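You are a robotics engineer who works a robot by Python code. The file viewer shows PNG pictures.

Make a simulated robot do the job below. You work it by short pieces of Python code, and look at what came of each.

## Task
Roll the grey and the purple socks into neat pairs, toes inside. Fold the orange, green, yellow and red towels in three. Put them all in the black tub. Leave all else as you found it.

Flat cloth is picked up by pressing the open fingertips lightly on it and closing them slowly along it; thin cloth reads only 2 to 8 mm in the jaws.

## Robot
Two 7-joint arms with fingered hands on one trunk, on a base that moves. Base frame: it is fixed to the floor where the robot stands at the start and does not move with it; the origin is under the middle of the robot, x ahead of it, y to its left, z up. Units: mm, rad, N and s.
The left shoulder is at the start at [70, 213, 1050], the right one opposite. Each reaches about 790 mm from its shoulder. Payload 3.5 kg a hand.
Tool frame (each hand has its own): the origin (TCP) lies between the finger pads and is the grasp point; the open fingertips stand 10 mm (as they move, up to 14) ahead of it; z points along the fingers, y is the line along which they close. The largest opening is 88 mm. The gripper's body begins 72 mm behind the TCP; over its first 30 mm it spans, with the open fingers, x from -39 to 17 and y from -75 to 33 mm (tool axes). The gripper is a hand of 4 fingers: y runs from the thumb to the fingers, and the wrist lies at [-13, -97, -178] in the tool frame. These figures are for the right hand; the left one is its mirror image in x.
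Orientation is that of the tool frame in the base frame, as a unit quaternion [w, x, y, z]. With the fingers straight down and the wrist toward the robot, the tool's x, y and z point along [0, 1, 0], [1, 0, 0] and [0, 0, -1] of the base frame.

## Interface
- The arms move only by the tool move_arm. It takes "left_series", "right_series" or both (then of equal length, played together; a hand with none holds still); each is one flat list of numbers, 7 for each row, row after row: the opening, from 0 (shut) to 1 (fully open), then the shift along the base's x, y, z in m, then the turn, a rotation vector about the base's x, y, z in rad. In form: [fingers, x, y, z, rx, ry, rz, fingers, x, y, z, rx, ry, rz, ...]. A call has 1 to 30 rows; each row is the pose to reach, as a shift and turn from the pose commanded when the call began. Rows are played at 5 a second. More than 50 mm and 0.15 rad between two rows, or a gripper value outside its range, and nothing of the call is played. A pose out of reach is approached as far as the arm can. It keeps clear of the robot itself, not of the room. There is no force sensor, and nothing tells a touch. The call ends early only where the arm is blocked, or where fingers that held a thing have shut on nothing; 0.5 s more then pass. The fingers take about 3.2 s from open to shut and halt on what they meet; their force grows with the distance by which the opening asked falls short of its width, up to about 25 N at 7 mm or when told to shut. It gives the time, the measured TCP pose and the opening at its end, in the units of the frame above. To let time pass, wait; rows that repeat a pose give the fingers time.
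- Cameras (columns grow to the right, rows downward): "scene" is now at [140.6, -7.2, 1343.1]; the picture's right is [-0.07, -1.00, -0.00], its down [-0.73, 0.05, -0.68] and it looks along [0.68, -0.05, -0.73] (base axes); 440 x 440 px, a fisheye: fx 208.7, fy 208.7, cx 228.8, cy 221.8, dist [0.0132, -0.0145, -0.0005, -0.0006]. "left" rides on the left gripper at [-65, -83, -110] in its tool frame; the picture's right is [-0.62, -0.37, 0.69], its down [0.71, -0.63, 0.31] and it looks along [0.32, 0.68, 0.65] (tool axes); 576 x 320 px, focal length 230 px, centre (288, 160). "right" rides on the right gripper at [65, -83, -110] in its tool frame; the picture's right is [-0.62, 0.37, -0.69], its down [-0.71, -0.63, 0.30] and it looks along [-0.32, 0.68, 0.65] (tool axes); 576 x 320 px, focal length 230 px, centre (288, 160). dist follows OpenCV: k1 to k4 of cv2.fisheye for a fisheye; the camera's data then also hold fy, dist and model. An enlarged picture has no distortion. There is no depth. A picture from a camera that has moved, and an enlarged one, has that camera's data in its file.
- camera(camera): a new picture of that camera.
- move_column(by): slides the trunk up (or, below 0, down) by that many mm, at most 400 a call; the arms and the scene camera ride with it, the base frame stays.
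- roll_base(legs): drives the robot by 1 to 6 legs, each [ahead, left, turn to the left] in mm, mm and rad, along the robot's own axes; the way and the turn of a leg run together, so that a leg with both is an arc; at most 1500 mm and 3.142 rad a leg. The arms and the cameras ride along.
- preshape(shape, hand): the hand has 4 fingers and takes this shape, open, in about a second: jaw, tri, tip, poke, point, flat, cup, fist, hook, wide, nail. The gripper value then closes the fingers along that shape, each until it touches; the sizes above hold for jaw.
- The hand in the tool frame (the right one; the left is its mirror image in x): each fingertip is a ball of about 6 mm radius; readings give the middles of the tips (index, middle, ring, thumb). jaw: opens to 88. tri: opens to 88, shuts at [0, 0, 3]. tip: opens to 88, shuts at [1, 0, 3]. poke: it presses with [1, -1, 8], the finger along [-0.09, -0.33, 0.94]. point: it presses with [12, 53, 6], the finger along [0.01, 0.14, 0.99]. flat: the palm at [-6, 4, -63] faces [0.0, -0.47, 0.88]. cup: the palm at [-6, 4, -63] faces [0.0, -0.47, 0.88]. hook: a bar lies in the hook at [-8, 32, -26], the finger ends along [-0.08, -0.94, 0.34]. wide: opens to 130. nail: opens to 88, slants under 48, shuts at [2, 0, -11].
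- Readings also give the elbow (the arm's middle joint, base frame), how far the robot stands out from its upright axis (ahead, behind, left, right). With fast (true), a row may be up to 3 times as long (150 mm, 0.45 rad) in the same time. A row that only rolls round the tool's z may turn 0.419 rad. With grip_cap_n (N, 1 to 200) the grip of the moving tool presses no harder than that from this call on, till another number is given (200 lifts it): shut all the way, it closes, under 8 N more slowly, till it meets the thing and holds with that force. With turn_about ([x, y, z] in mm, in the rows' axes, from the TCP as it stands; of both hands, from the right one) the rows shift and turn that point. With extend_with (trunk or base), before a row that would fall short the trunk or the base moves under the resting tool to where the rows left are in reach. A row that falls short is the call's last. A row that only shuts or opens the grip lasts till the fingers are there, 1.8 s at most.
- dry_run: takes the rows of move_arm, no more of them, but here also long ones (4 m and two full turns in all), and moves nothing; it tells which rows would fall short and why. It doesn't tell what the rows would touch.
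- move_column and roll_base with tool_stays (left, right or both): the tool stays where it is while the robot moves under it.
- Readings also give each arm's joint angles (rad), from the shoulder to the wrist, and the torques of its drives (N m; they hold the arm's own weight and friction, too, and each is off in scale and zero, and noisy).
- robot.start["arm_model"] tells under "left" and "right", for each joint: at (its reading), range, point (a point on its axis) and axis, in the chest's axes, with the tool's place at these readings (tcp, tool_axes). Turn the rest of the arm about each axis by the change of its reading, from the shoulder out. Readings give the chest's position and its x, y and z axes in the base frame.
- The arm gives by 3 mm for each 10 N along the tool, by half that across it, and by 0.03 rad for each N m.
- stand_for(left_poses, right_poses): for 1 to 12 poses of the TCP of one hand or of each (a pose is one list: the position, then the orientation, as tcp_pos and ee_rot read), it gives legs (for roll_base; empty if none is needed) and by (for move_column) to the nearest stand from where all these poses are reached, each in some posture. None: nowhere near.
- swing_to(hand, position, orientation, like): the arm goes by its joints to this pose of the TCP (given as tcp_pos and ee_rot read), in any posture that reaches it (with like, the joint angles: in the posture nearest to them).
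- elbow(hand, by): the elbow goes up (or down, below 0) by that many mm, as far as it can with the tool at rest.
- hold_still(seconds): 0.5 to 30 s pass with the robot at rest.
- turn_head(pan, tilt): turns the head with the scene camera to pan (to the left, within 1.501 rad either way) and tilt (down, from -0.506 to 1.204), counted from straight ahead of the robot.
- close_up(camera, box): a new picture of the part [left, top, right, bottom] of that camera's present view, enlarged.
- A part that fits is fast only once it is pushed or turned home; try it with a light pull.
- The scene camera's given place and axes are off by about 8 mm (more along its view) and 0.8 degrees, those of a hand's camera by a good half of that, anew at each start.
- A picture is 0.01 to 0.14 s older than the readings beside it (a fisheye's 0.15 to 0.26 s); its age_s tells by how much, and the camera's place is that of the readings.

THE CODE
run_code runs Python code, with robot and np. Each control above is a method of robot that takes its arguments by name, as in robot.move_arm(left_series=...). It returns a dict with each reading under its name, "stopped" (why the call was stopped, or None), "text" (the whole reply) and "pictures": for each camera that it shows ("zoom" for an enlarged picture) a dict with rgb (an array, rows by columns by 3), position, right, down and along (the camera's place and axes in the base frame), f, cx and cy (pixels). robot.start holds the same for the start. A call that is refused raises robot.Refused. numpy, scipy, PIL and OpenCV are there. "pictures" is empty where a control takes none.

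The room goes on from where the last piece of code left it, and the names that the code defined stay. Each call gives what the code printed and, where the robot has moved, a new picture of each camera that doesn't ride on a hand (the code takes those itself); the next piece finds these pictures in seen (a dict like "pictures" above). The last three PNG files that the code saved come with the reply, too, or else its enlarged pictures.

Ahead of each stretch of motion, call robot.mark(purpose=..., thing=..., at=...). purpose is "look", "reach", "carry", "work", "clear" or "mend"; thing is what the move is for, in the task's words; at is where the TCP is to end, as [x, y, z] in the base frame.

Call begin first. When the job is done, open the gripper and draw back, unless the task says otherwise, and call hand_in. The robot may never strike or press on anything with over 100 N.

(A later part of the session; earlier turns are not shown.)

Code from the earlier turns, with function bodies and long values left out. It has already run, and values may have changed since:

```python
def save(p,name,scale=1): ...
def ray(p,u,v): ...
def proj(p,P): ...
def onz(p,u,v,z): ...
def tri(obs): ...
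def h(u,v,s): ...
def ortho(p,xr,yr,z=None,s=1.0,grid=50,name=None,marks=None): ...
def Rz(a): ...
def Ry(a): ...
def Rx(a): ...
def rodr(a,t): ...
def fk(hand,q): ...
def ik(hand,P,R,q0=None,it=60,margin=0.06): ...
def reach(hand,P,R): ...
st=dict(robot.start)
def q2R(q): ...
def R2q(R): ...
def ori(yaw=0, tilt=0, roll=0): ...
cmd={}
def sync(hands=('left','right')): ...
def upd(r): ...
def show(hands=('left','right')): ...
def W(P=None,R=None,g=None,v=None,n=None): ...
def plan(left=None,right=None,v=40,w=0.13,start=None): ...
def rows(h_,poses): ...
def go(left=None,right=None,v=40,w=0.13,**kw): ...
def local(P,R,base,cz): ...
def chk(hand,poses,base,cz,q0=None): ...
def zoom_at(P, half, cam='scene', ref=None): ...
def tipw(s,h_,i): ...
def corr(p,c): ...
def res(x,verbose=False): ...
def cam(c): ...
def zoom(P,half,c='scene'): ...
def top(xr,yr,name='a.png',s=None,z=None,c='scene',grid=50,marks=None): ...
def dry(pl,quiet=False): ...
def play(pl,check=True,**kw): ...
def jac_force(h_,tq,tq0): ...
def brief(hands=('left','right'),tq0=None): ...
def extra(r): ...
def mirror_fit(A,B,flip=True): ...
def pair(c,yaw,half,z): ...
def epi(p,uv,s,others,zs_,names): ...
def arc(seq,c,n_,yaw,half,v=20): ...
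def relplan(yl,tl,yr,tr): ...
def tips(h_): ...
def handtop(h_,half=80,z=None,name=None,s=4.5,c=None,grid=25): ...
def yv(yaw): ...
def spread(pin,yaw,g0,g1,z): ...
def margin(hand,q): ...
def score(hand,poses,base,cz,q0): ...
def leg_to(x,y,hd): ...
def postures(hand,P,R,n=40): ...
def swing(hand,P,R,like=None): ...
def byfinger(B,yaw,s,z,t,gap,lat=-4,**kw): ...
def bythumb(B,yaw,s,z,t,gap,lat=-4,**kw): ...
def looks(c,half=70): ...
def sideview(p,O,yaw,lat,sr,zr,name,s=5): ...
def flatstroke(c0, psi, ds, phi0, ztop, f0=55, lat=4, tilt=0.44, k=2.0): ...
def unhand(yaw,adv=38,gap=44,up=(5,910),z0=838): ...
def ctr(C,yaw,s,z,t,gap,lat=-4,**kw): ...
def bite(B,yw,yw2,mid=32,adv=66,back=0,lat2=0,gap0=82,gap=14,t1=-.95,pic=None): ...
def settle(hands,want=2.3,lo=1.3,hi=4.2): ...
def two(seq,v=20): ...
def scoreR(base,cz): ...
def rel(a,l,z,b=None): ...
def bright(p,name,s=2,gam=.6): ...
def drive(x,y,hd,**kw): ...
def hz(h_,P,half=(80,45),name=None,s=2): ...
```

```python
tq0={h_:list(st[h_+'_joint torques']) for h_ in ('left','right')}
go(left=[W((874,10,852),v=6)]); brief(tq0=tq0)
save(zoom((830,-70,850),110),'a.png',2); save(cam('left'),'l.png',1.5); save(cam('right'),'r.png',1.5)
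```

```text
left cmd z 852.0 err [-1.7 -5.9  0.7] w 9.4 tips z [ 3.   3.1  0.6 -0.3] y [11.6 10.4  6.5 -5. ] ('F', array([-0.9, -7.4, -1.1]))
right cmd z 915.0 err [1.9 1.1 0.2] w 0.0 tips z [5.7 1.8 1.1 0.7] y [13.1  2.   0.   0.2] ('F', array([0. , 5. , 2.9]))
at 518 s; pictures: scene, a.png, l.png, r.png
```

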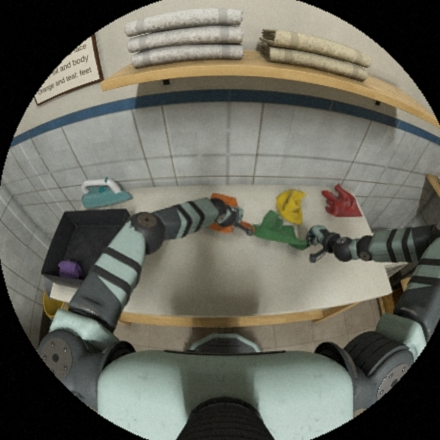

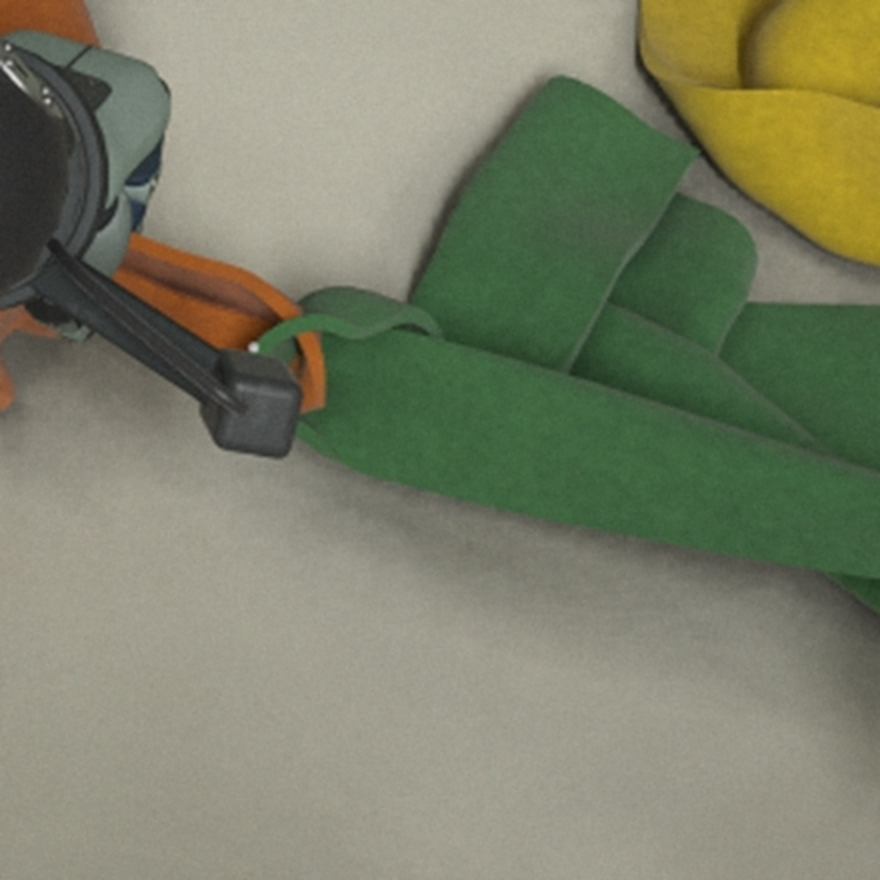

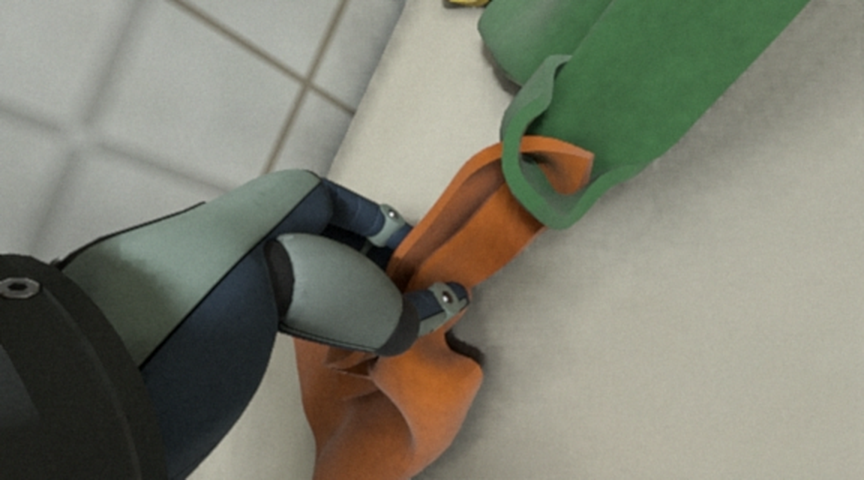

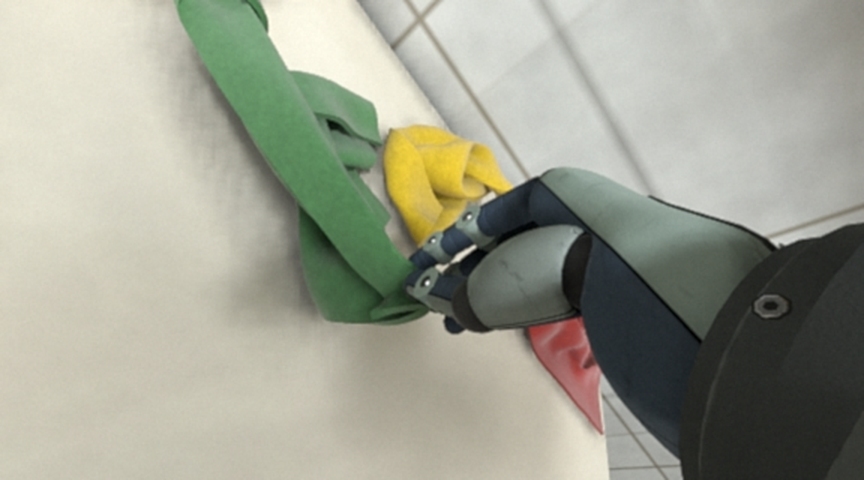

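```python
q=robot.close_up(camera='left',box=[310,60,430,170])['pictures']['zoom']; save(q,'l.png',2)
save(zoom((842,-60,845),30),'a.png',2)
```

```text
at 518 s; pictures: l.png, a.png
```

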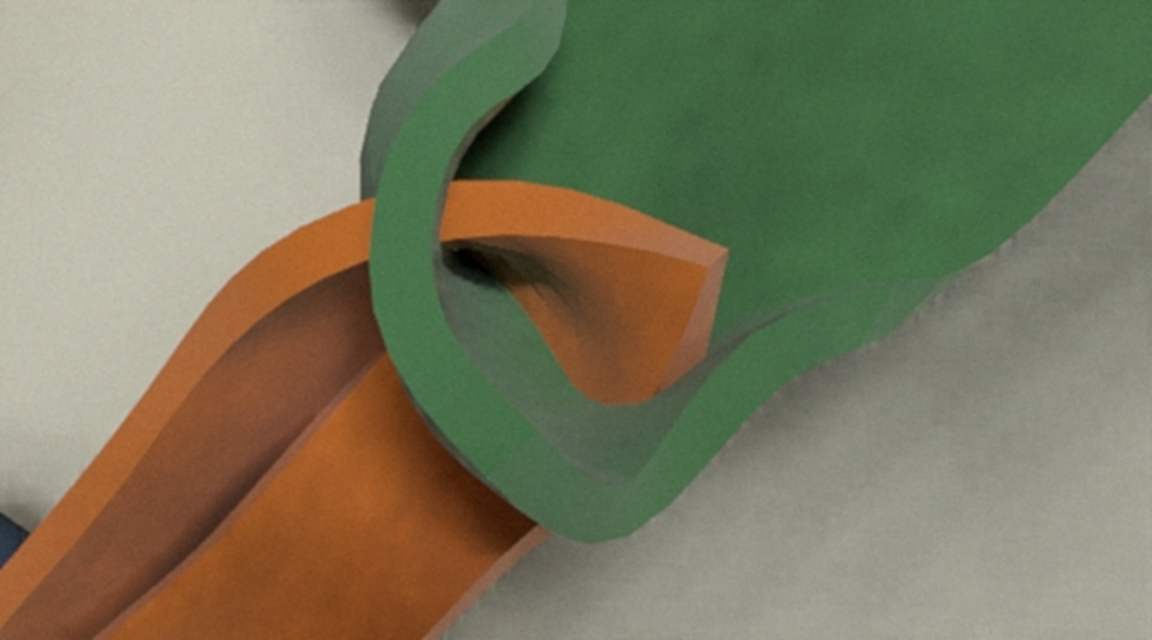

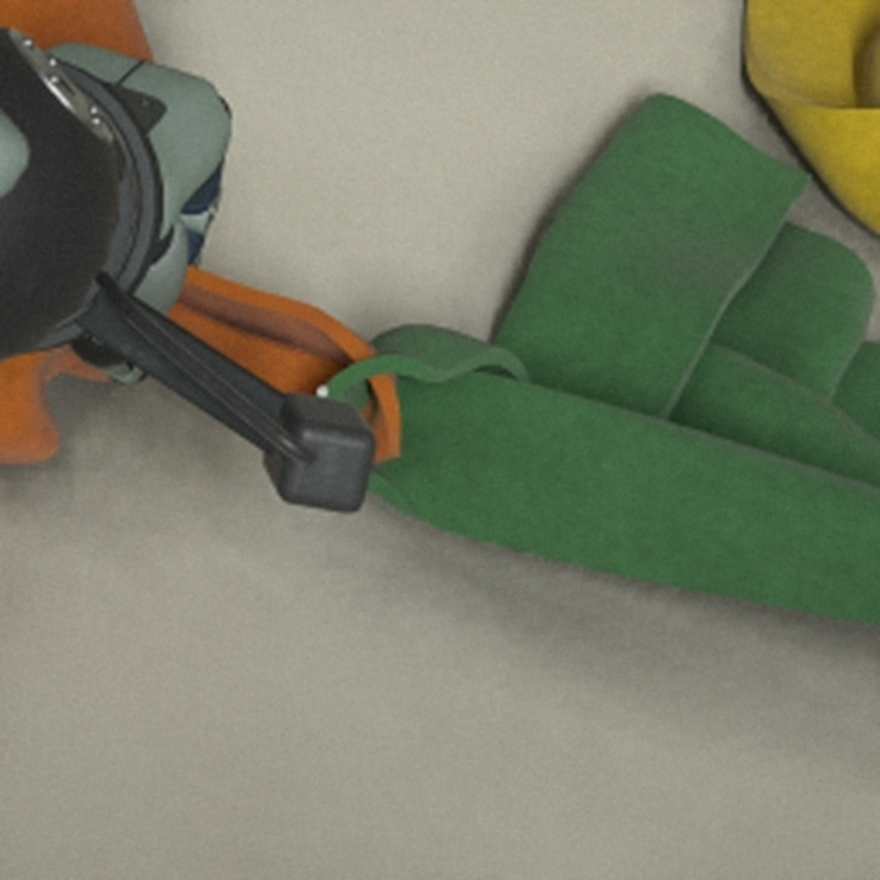

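```python
for i in range(3):
    go(left=[W(cmd['left'][0]+[4,11,0],v=6)],grip_cap_n=18); brief(tq0=tq0)
    e=np.array(st['left_tcp_pos'])-cmd['left'][0]
    if abs(e[1])<3.5: break
save(zoom((830,-70,850),130),'a.png',2); save(cam('left'),'l.png',1.5); save(cam('right'),'r.png',1.5)
```

```text
left cmd z 852.0 err [-2.  -8.5  1.2] w 7.5 tips z [3.7 2.4 0.3 1. ] y [11.6  8.4  5.7 -3.8] ('F', array([-4.7, -9.3,  2.2]))
right cmd z 915.0 err [2.4 3.  0.1] w 0.0 tips z [5.7 1.8 1.3 0.2] y [13.8  2.2 -1.2  1.6] ('F', array([-0.7,  7.4,  4.4]))
left cmd z 852.0 err [ 0.7 -1.9 -0.2] w 7.0 tips z [3.3 2.4 0.3 0.6] y [12.8  8.4  5.7 -4.5] ('F', array([ 2. ,  0.5, -1.8]))
right cmd z 915.0 err [ 0.9 -1.6 -0.3] w 0.0 tips z [ 3.7  0.5  1.4 -2. ] y [ 7.2 -1.2  3.1  3.8] ('F', array([-4.4, -2.5,  5.3]))
at 521 s; pictures: scene, a.png, l.png, r.png
```

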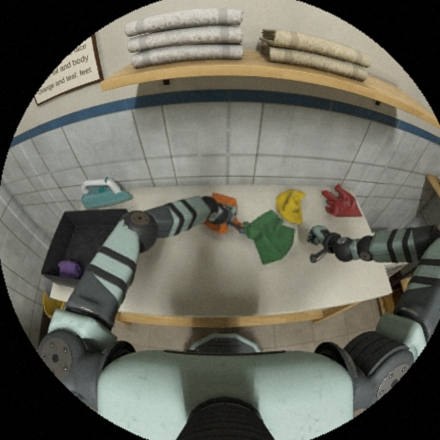

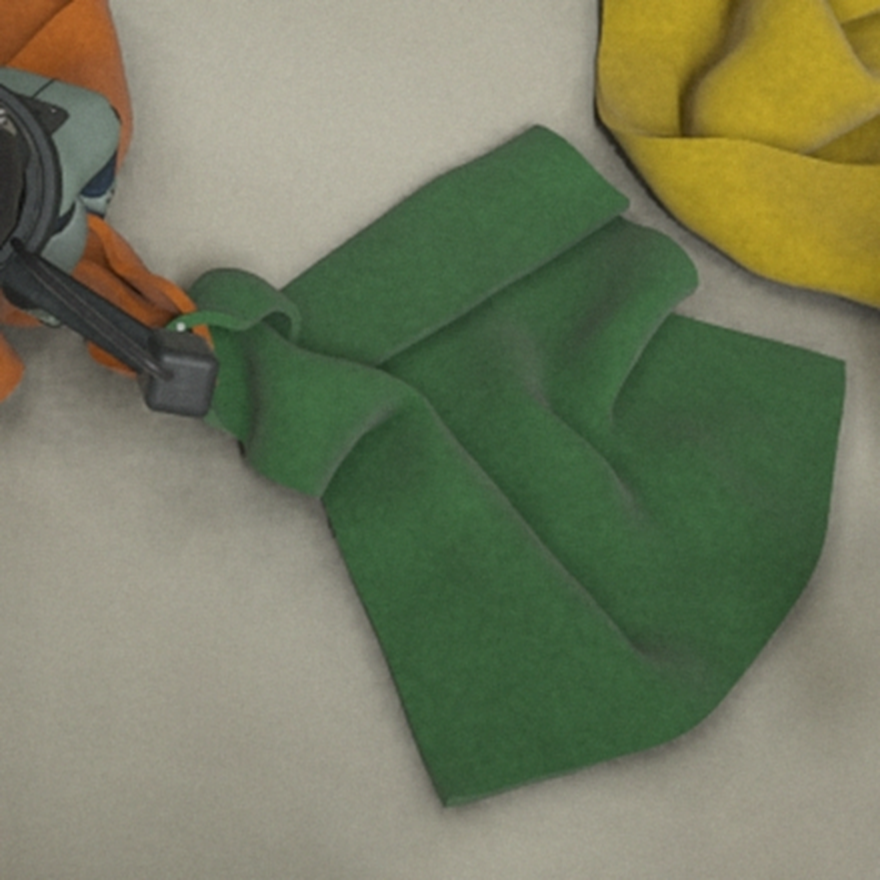

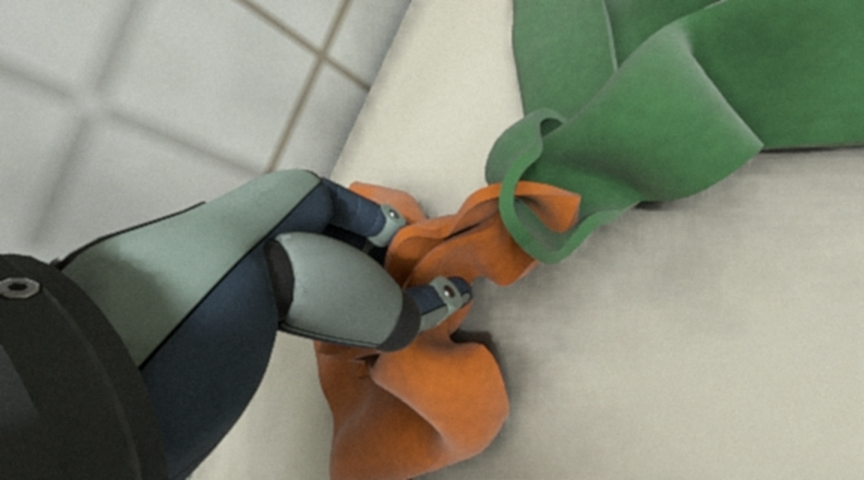

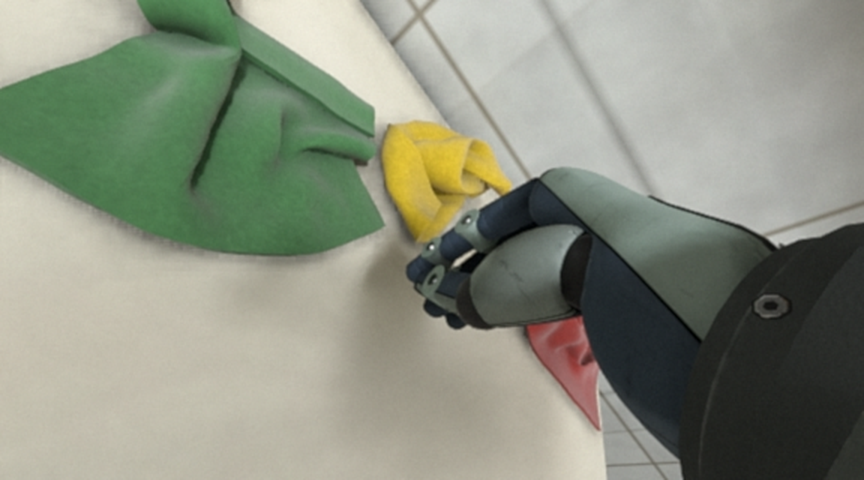

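```python
top((680,1000),(-280,80),'t.png',grid=25,z=830); print(cmd['left'][0]); save(robot.close_up(camera='left',box=[300,40,480,200])['pictures']['zoom'],'l.png',2)
```

```text
[882.  32. 852.]
at 521 s; pictures: t.png, l.png
```

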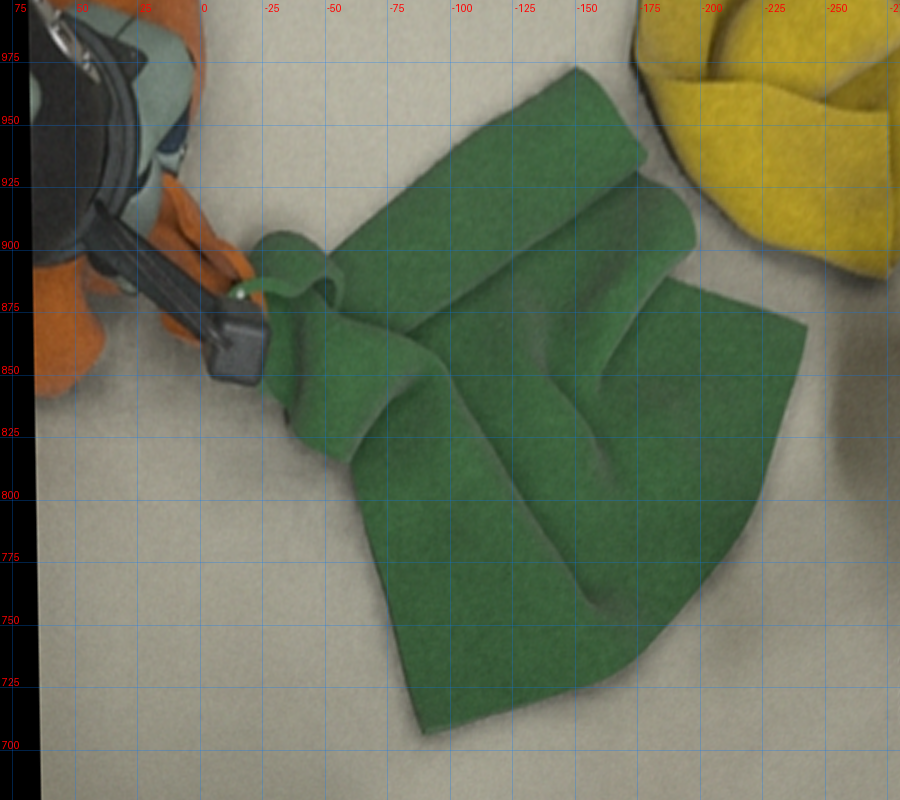

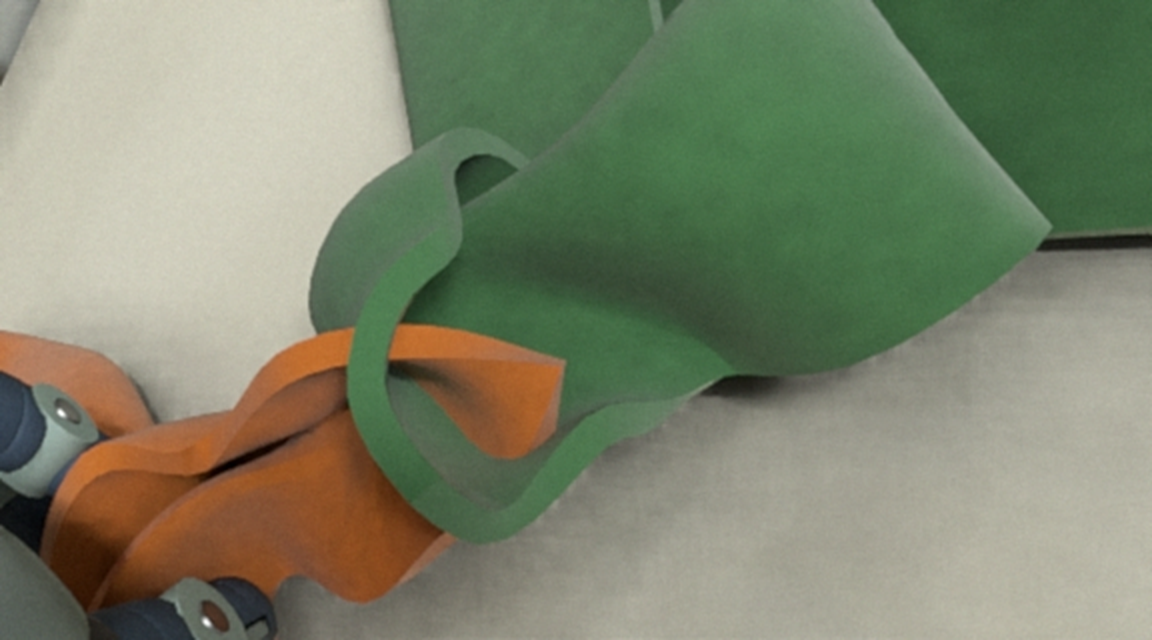

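```python
robot.mark(purpose='mend',thing='green towel (part it from the orange)',at=[856,-82,832])
go(left=[W((884,36,856),ori(-.72,.05),v=10),None],right=[W((835,-120,905),ori(.28,.05),.85,v=25,n=11),W((856,-84,875),ori(.28,.03),.9,v=15),W((856,-84,832),v=10)],grip_cap_n=16); brief()
go(right=[W((856,-84,831),g=0,n=13)],grip_cap_n=20); brief()
go(right=[W((848,-92,856),v=8)]); brief()
tq0={h_:list(st[h_+'_joint torques']) for h_ in ('left','right')}
save(zoom((860,-30,850),90),'a.png',2); save(cam('left'),'l.png',1.5); save(cam('right'),'r.png',1.5)
```

```text
left cmd z 856.0 err [ 0.  -1.9  0. ] w 6.5 tips z [4.  3.8 0.  0.5] y [12.1  6.8  3.8 -4.3] 
right cmd z 832.0 err [ 1.9 -0.3  3.4] w 80.0 tips z [4.3 4.2 0.3 1.6] y [ 42.3  45.3  45.9 -47.4] 
left cmd z 856.0 err [ 0.1 -1.8  0.3] w 6.5 tips z [4.  3.8 0.  0.5] y [12.1  6.8  3.8 -4.3] 
right cmd z 831.0 err [ 2.5 -0.6  3.3] w 14.7 tips z [ 3.2  2.3  1.8 -0.7] y [12.7 13.8 12.3 -7.1] 
left cmd z 856.0 err [ 0.7 -1.9  0.1] w 6.5 tips z [4.  3.8 0.  0.5] y [12.1  6.8  3.8 -4.3] 
right cmd z 856.0 err [ 0.1 -1.2 -0.6] w 13.8 tips z [ 3.2  2.6  0.7 -0.5] y [12.7 12.9  7.3 -6.7]
at 534 s; pictures: scene, a.png, l.png, r.png
```

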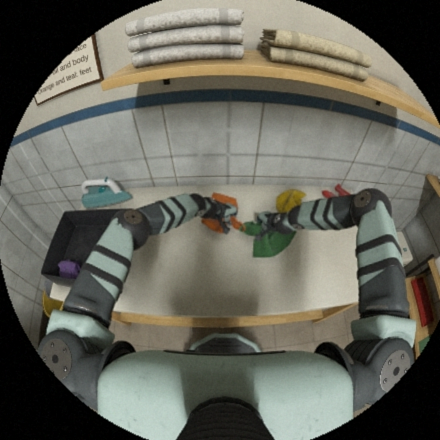

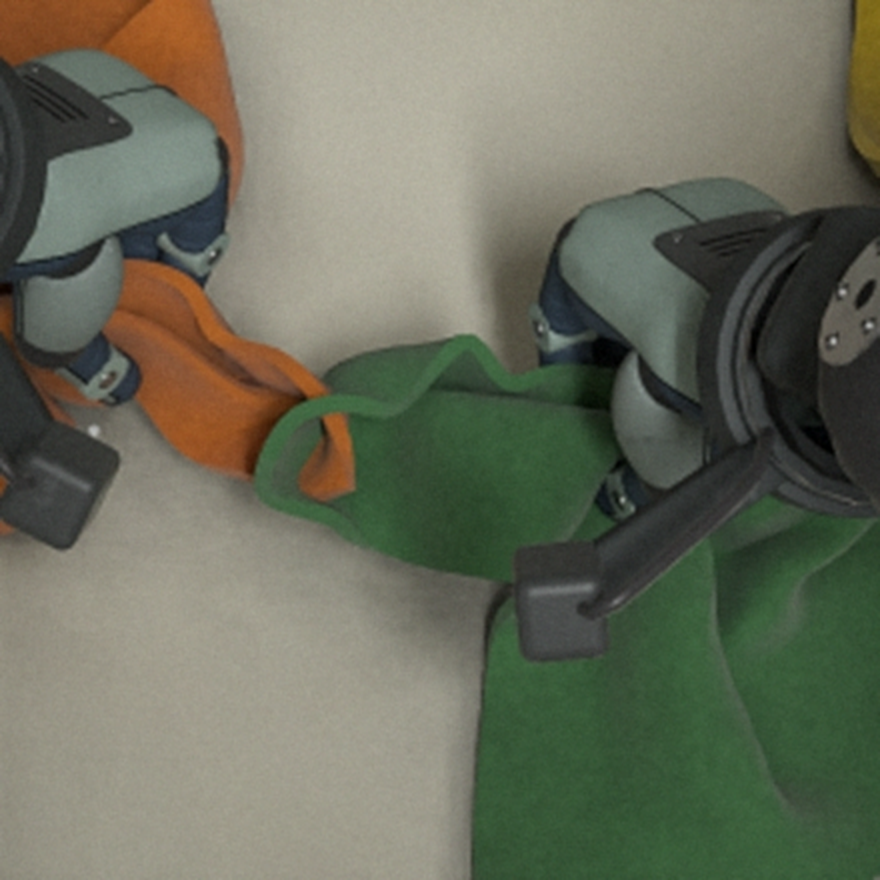

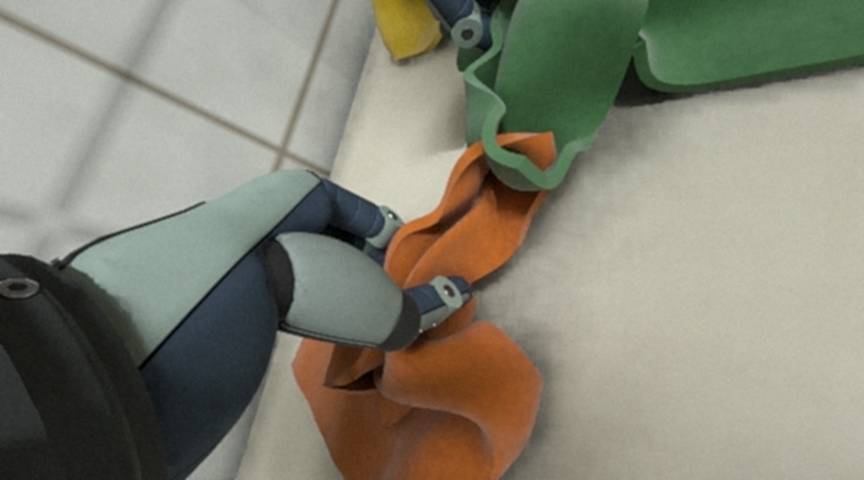

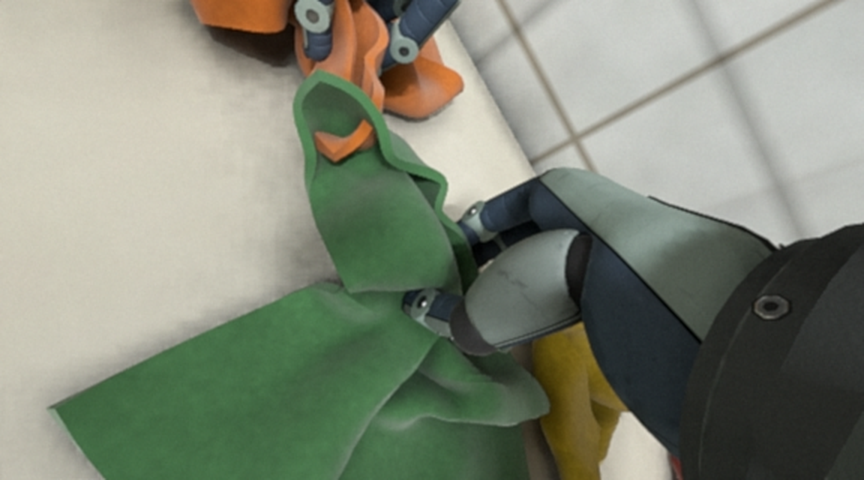

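```python
prev=0
for i in range(6):
    go(right=[W(cmd['right'][0]+np.array([-3,-11,0]),v=6)],grip_cap_n=24)
    el=np.array(st['left_tcp_pos'])-cmd['left'][0]; er=np.array(st['right_tcp_pos'])-cmd['right'][0]
    F=jac_force('left',st['left_joint torques'],tq0['left']); d=er[1]-el[1]
    print(i,el.round(1),er.round(1),F,st['left_grip_width'],st['right_grip_width'])
    if d<prev-3 or np.linalg.norm(F)>25: break
    prev=d
save(zoom((850,-50,850),110),'a.png',2); save(cam('left'),'l.png',1.5); save(cam('right'),'r.png',1.5)
```

```text
0 [ 0.5 -2.2 -0.1] [ 0.9 -0.7 -0.1] [-0.4 -0.5 -0.1] 6.5 9.8
1 [ 0.1 -2.8  0. ] [ 0.7 -0.7  0.3] [-1.7 -1.6  0.7] 6.5 9.6
2 [-0.8 -4.6  0.1] [ 1.7  1.7 -0.1] [-2.2 -4.5  0.2] 6.3 9.4
3 [-1.5 -7.3  0.3] [2.  3.3 0.3] [-3.9 -7.7  1.1] 6.1 9.0
4 [-2.5 -9.7  0.4] [2.4 5.1 1.6] [ -4.3 -11.3   0.7] 6.1 8.8
5 [ -2.9 -11.2   0.9] [2.3 6.6 1.3] [ -4.2 -13.5   0.7] 5.8 7.8
at 539 s; pictures: scene, a.png, l.png, r.png
```

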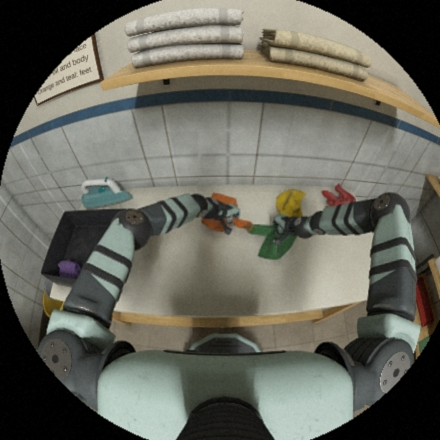

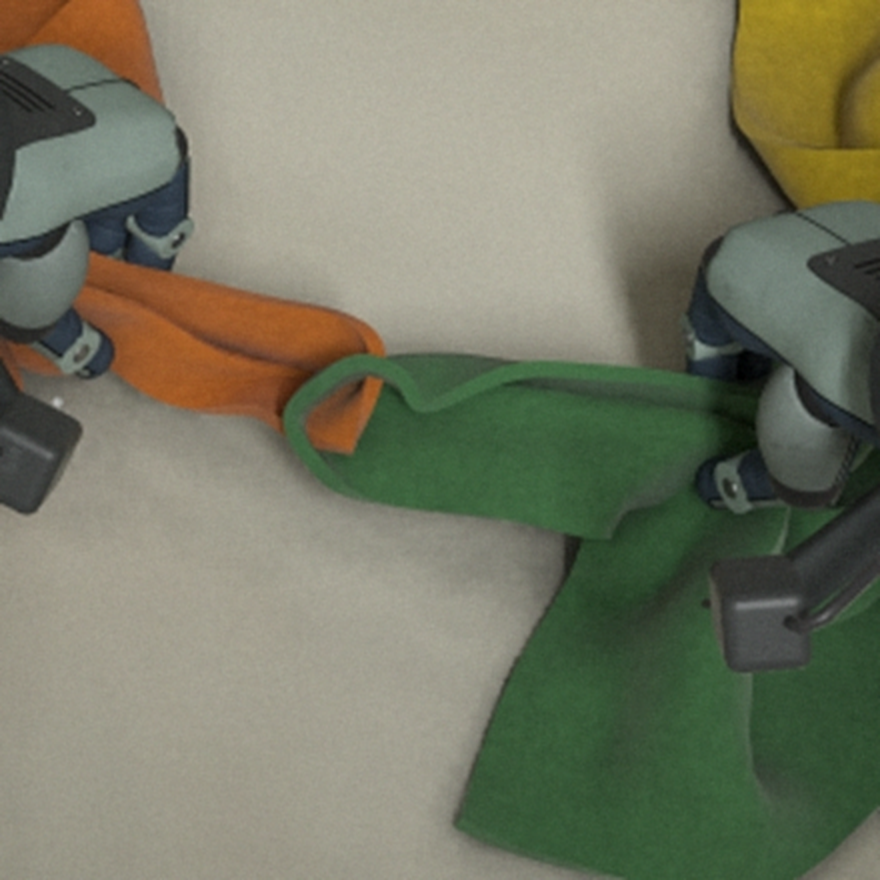

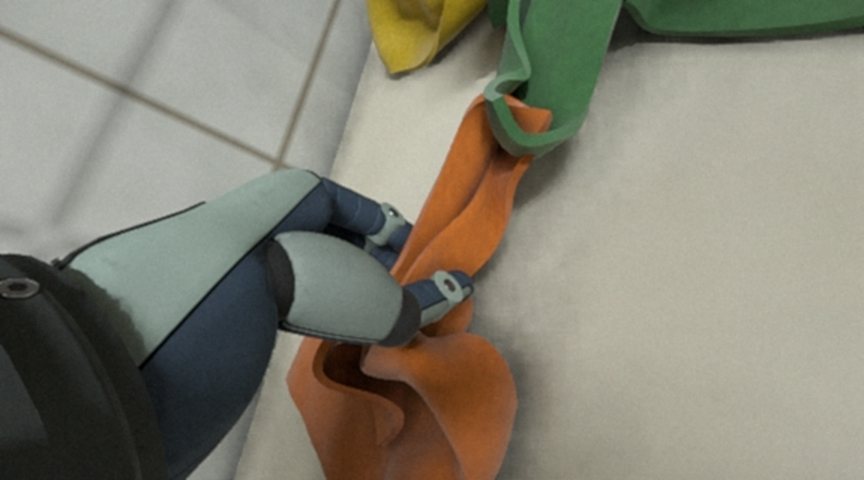

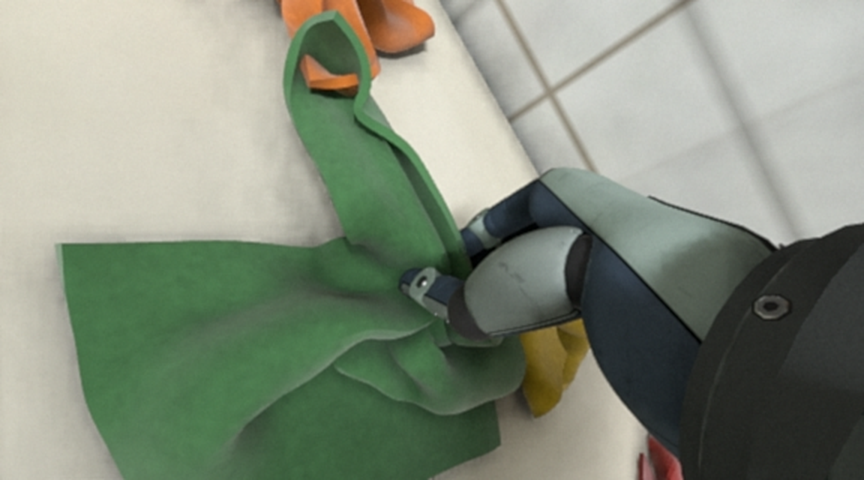

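```python
for i in range(5):
    go(right=[W(cmd['right'][0]+np.array([-3,-11,0]),v=12)],grip_cap_n=25)
    el=np.array(st['left_tcp_pos'])-cmd['left'][0]; er=np.array(st['right_tcp_pos'])-cmd['right'][0]
    F=jac_force('left',st['left_joint torques'],tq0['left']); d=er[1]-el[1]
    print(i,el.round(1),er.round(1),F,st['left_grip_width'],st['right_grip_width'])
    if d<prev-3 or np.linalg.norm(F)>25: break
    prev=d
save(zoom((850,-70,850),130),'a.png',2); save(cam('left'),'l.png',1.5); save(cam('right'),'r.png',1.5)
```

```text
0 [ -3.9 -13.6   1.1] [2.3 8.  1.8] [ -6.  -16.5   1.7] 5.4 7.3
1 [ -4.  -13.8   0.6] [2.6 7.7 1.1] [ -2.3 -17.9  -3.1] 5.2 6.1
2 [ -4.6 -15.    1.4] [2.6 9.4 2.2] [ -3.8 -19.9  -1.3] 5.2 4.5
3 [ -5.8 -17.3   1.8] [ 3.3 10.8  2.5] [ -7.7 -21.4   2.1] 5.2 3.8
4 [ -4.2 -13.7   0.8] [3.4 8.  1.9] [ -3.9 -18.   -1.3] 5.2 3.6
at 544 s; pictures: scene, a.png, l.png, r.png
```

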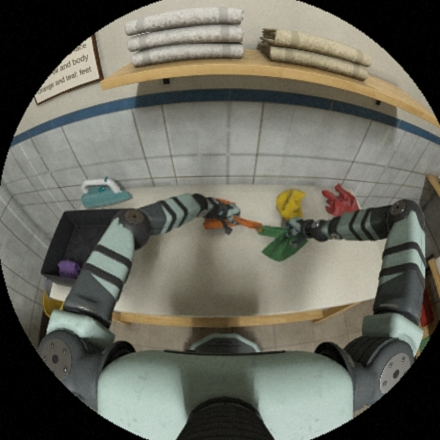

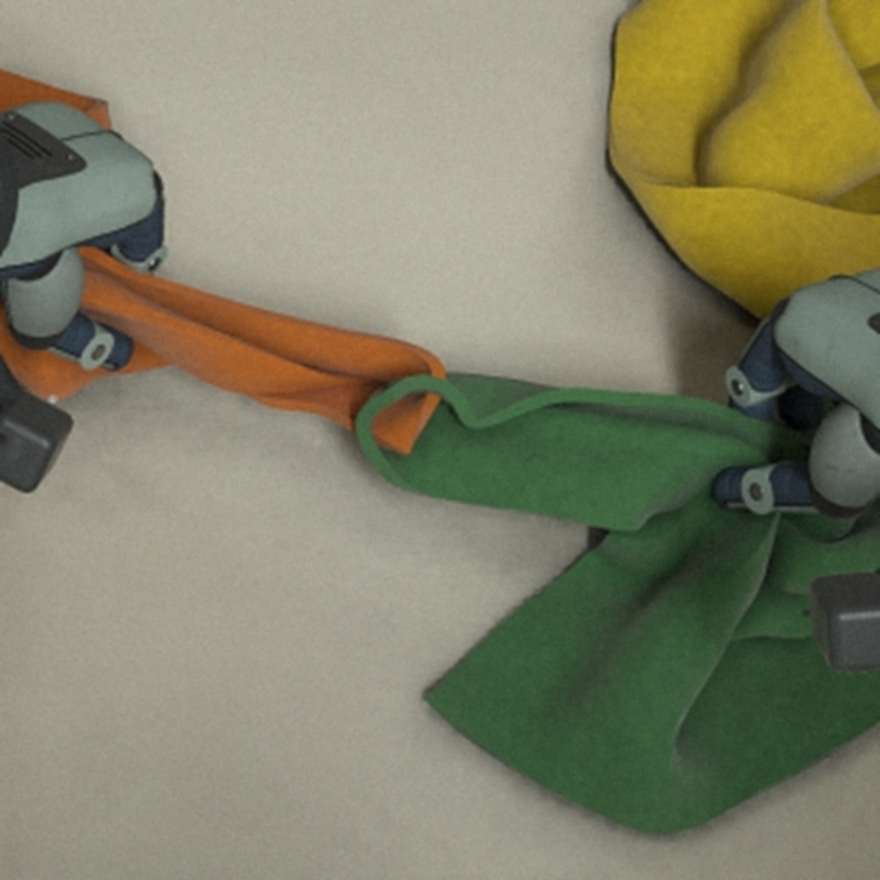

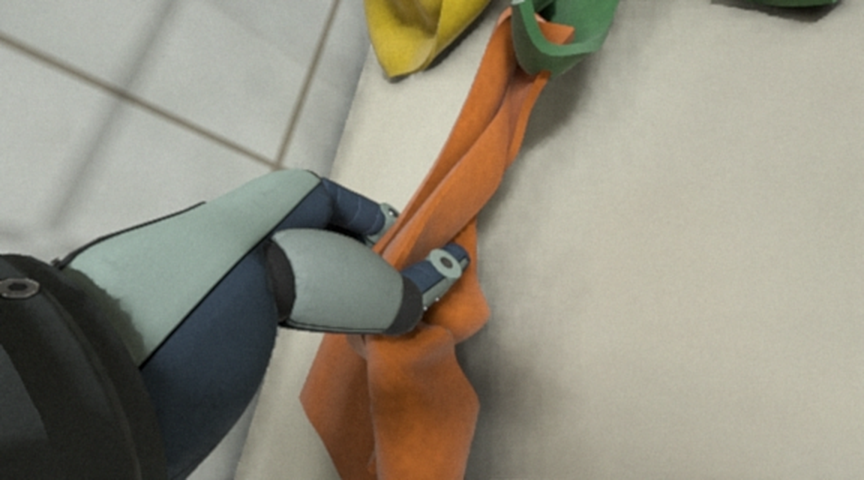

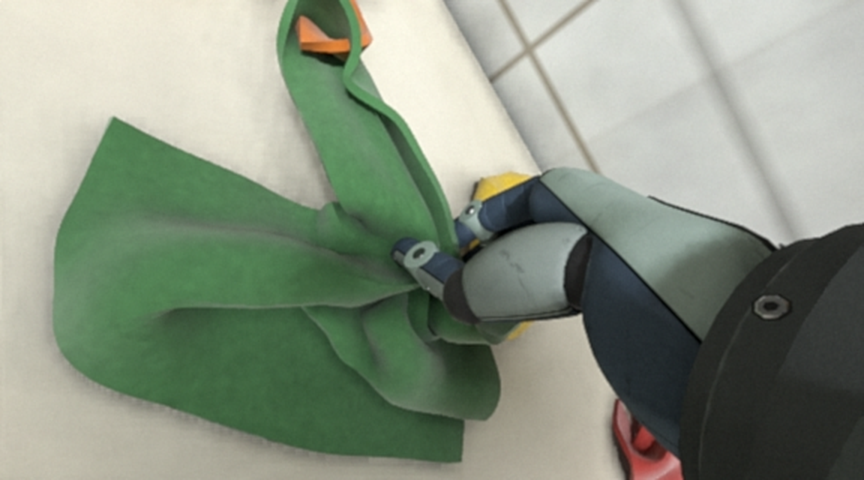

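```python
go(right=[W(cmd['right'][0]+np.array([16,62,0]),v=14)],grip_cap_n=14); brief()
print(cmd['left'][0],cmd['right'][0])
J=np.array([855,-55,852.])
ps=zoom(J,30); save(ps,'a.png',2); ql=hz('left',J,(54,30)); qr=hz('right',J,(54,30))
```

```text
left cmd z 856.0 err [ 0.8 -1.7 -0.4] w 5.0 tips z [ 4.5  1.4  0.  -2.4] y [13.2  3.6  3.8  5.4] 
right cmd z 856.0 err [ 0.8 -1.8 -0.9] w 1.6 tips z [ 5.2 -0.2 -0.6 -2. ] y [11.9  2.5  2.7  2.3] 
[884.  36. 856.] [ 831. -151.  856.]
at 545 s; pictures: scene, a.png, l.png, r.png
```

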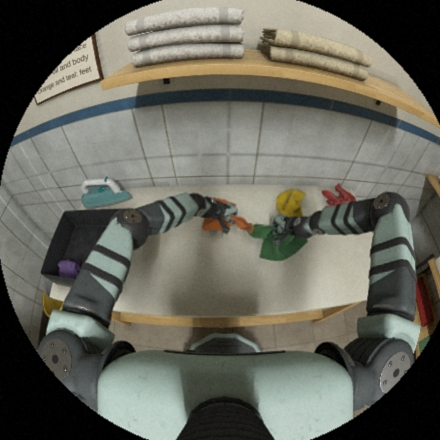

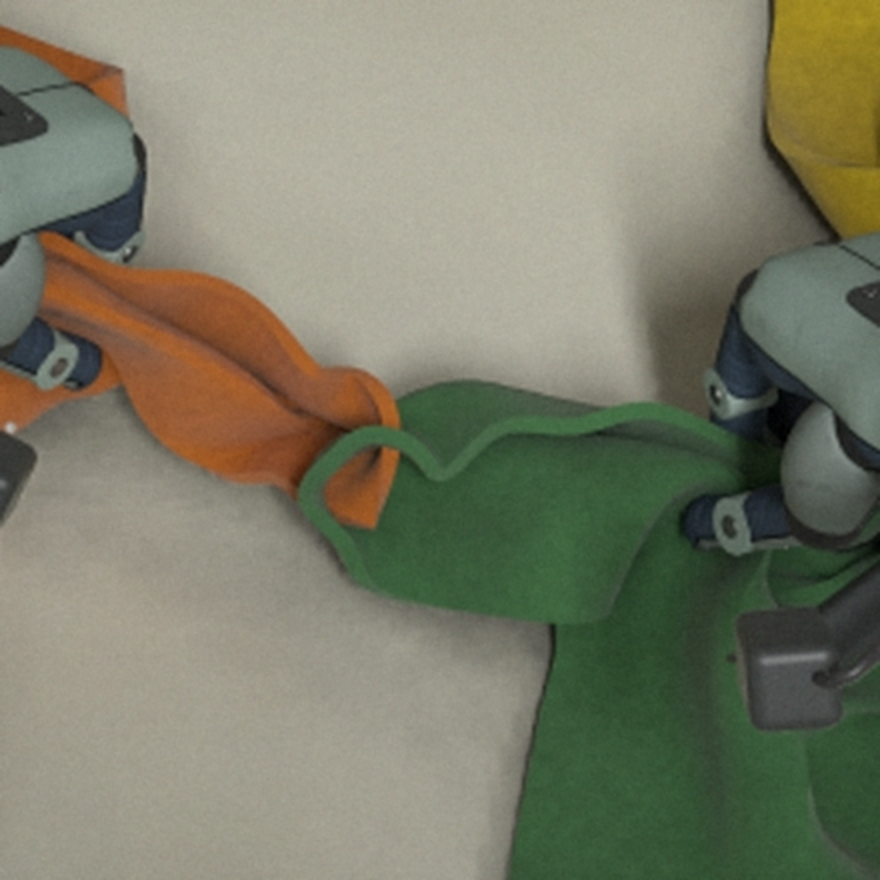

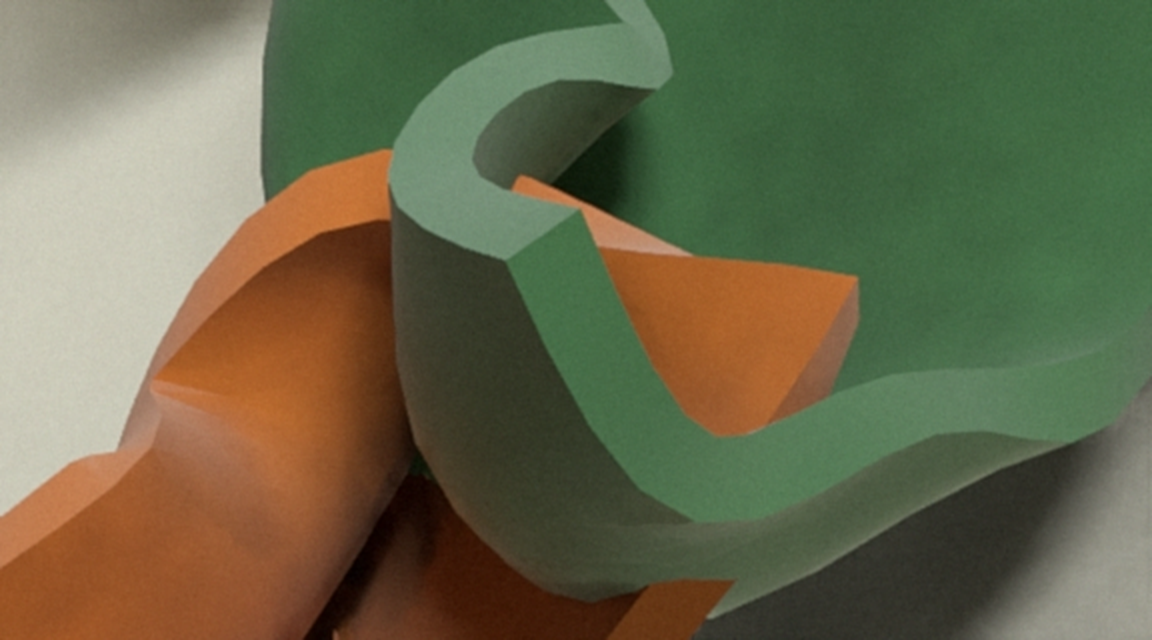

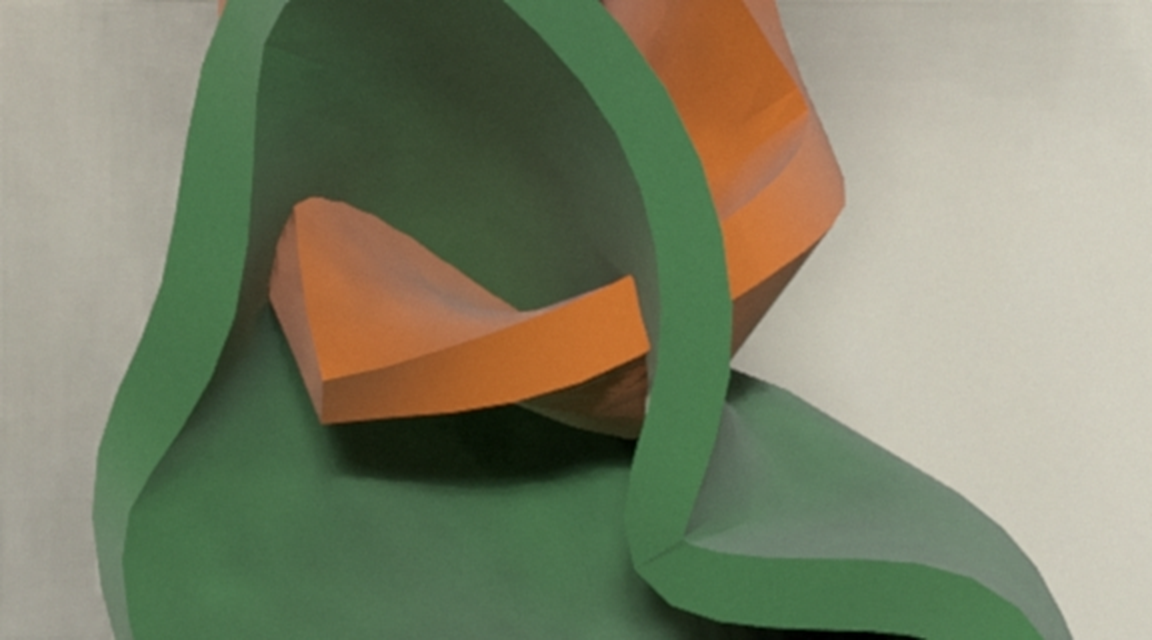

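```python
robot.mark(purpose='carry',thing='orange and green towels to the work area',at=[770,130,850])
go(left=[W((830,80,880),ori(-.5,.05),v=20),W((760,140,846),ori(-.3,.05),v=20)],right=[W((790,-110,875),ori(.28,.05),v=20),W((745,-60,846),ori(.28,.05),v=20)]); brief()
robot.mark(purpose='clear',thing='orange and green towels',at=[720,300,950])
go(left=[W(g=.55,n=8),W((760,150,900),v=20),W((740,330,960),ori(-.3,.1),.4,v=35)],right=[W(g=.55,n=8),W((745,-70,900),v=20),W((730,-250,960),ori(.3,.1),.4,v=35)]); brief()
top((560,1100),(-260,340),'t.png',grid=50,z=824); save(zoom((830,160,830),130),'a.png',2); save(zoom((770,-70,830),130),'b.png',2)
```

```text
left cmd z 846.0 err [ 0.7 -1.4  0.5] w 5.1 tips z [ 4.5  1.4  0.  -3. ] y [13.2  3.6  2.6  4.2] 
right cmd z 846.0 err [ 0.4 -1.1 -0.6] w 1.3 tips z [ 5.3 -0.2 -0.6 -2. ] y [12.8  2.5  2.7  2.3] 
left cmd z 960.0 err [ 0.3 -1.   0. ] w 35.1 tips z [3.9 2.6 0.3 3.5] y [ 23.5  23.4  24.2 -24.2] 
right cmd z 960.0 err [ 0.4 -0.9 -0.7] w 35.1 tips z [3.1 3.  0.5 2.8] y [ 23.   24.3  24.7 -23.9]
at 555 s; pictures: scene, t.png, a.png, b.png
```

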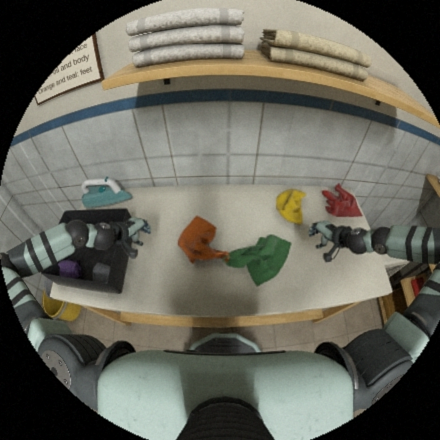

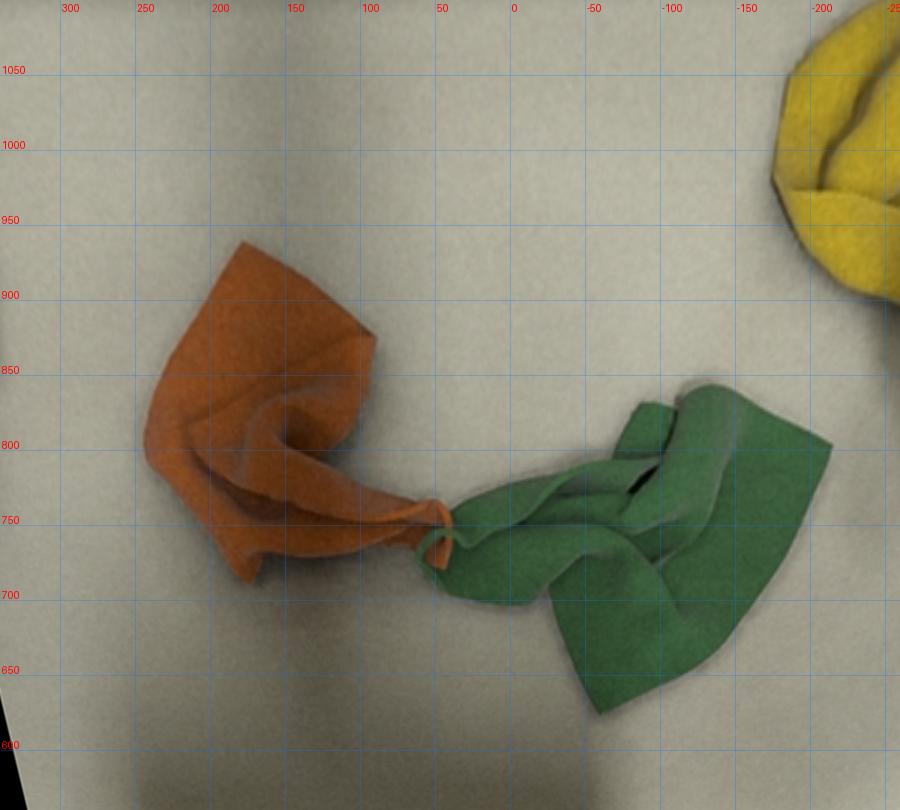

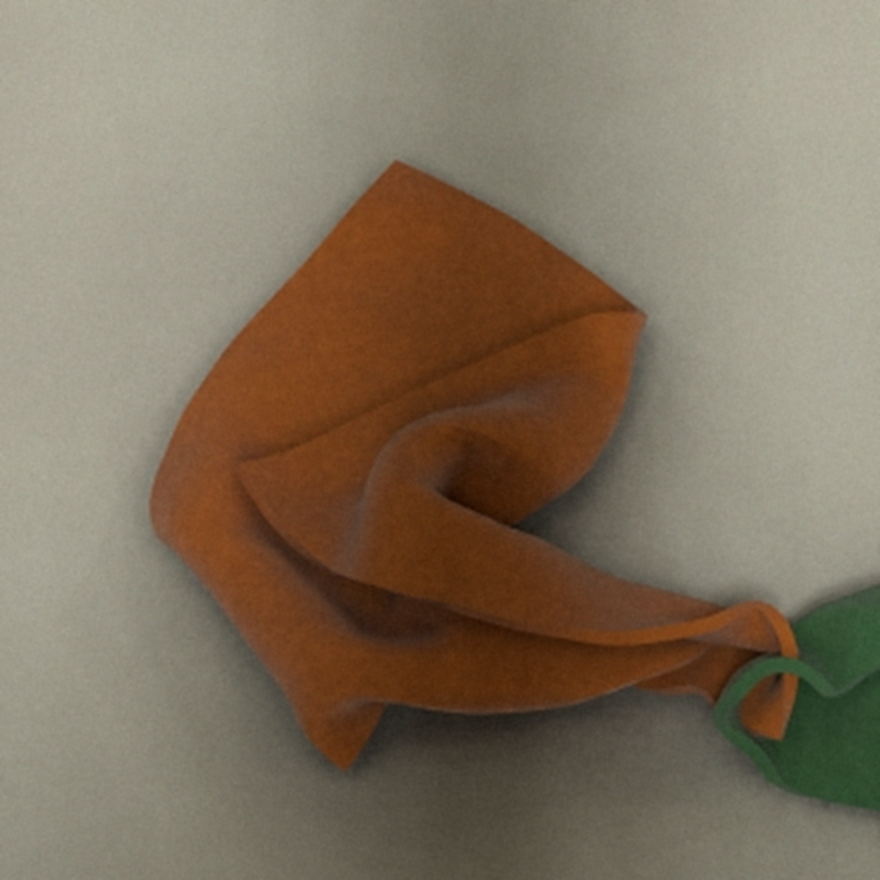

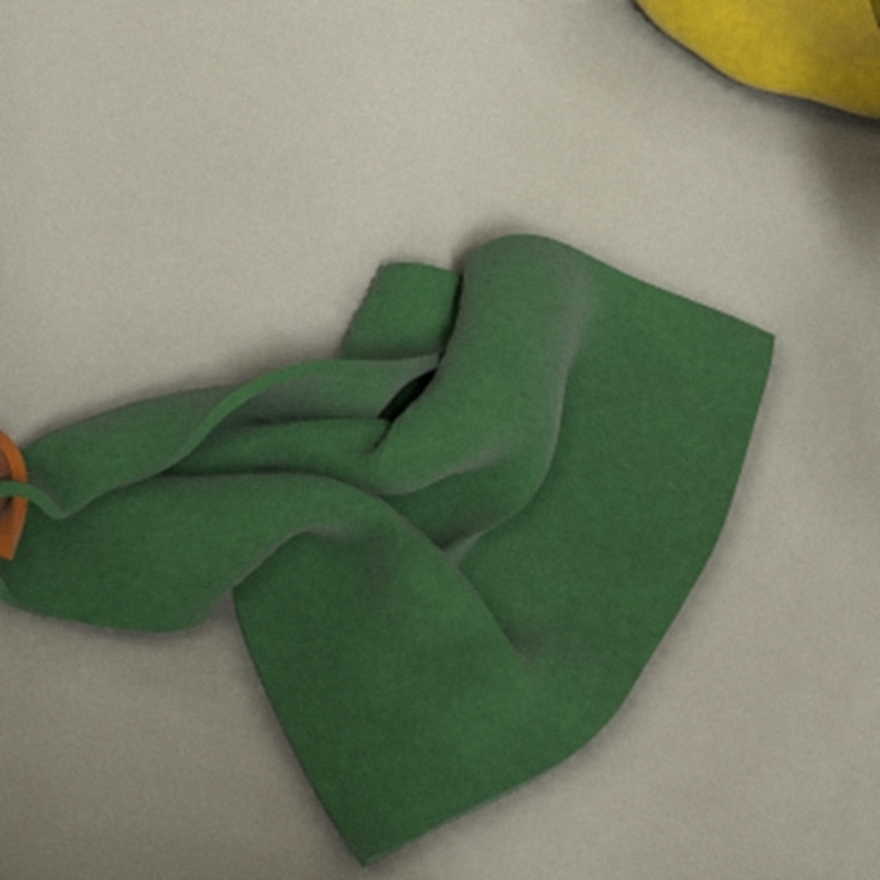

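```python
import time
robot.mark(purpose='reach',thing='yellow towel',at=[930,-270,850])
t0=time.time(); s0=st['time_s']
drive(265,-390,0); print(time.time()-t0, st['time_s']-s0)
p=top((860,1160),(-680,-150),'t.png',grid=25,z=826); save(zoom((990,-250,835),95),'a.png',2); save(zoom((1020,-540,835),110),'b.png',2); print(cmd['left'][0],cmd['right'][0])
```

```text
base [267.6, -390.4, 0.01]
3.243807792663574 3.0
[ 748.4 -113.9  959.7] [ 741.6 -693.6  960.1]
at 558 s; pictures: scene, t.png, a.png, b.png
```

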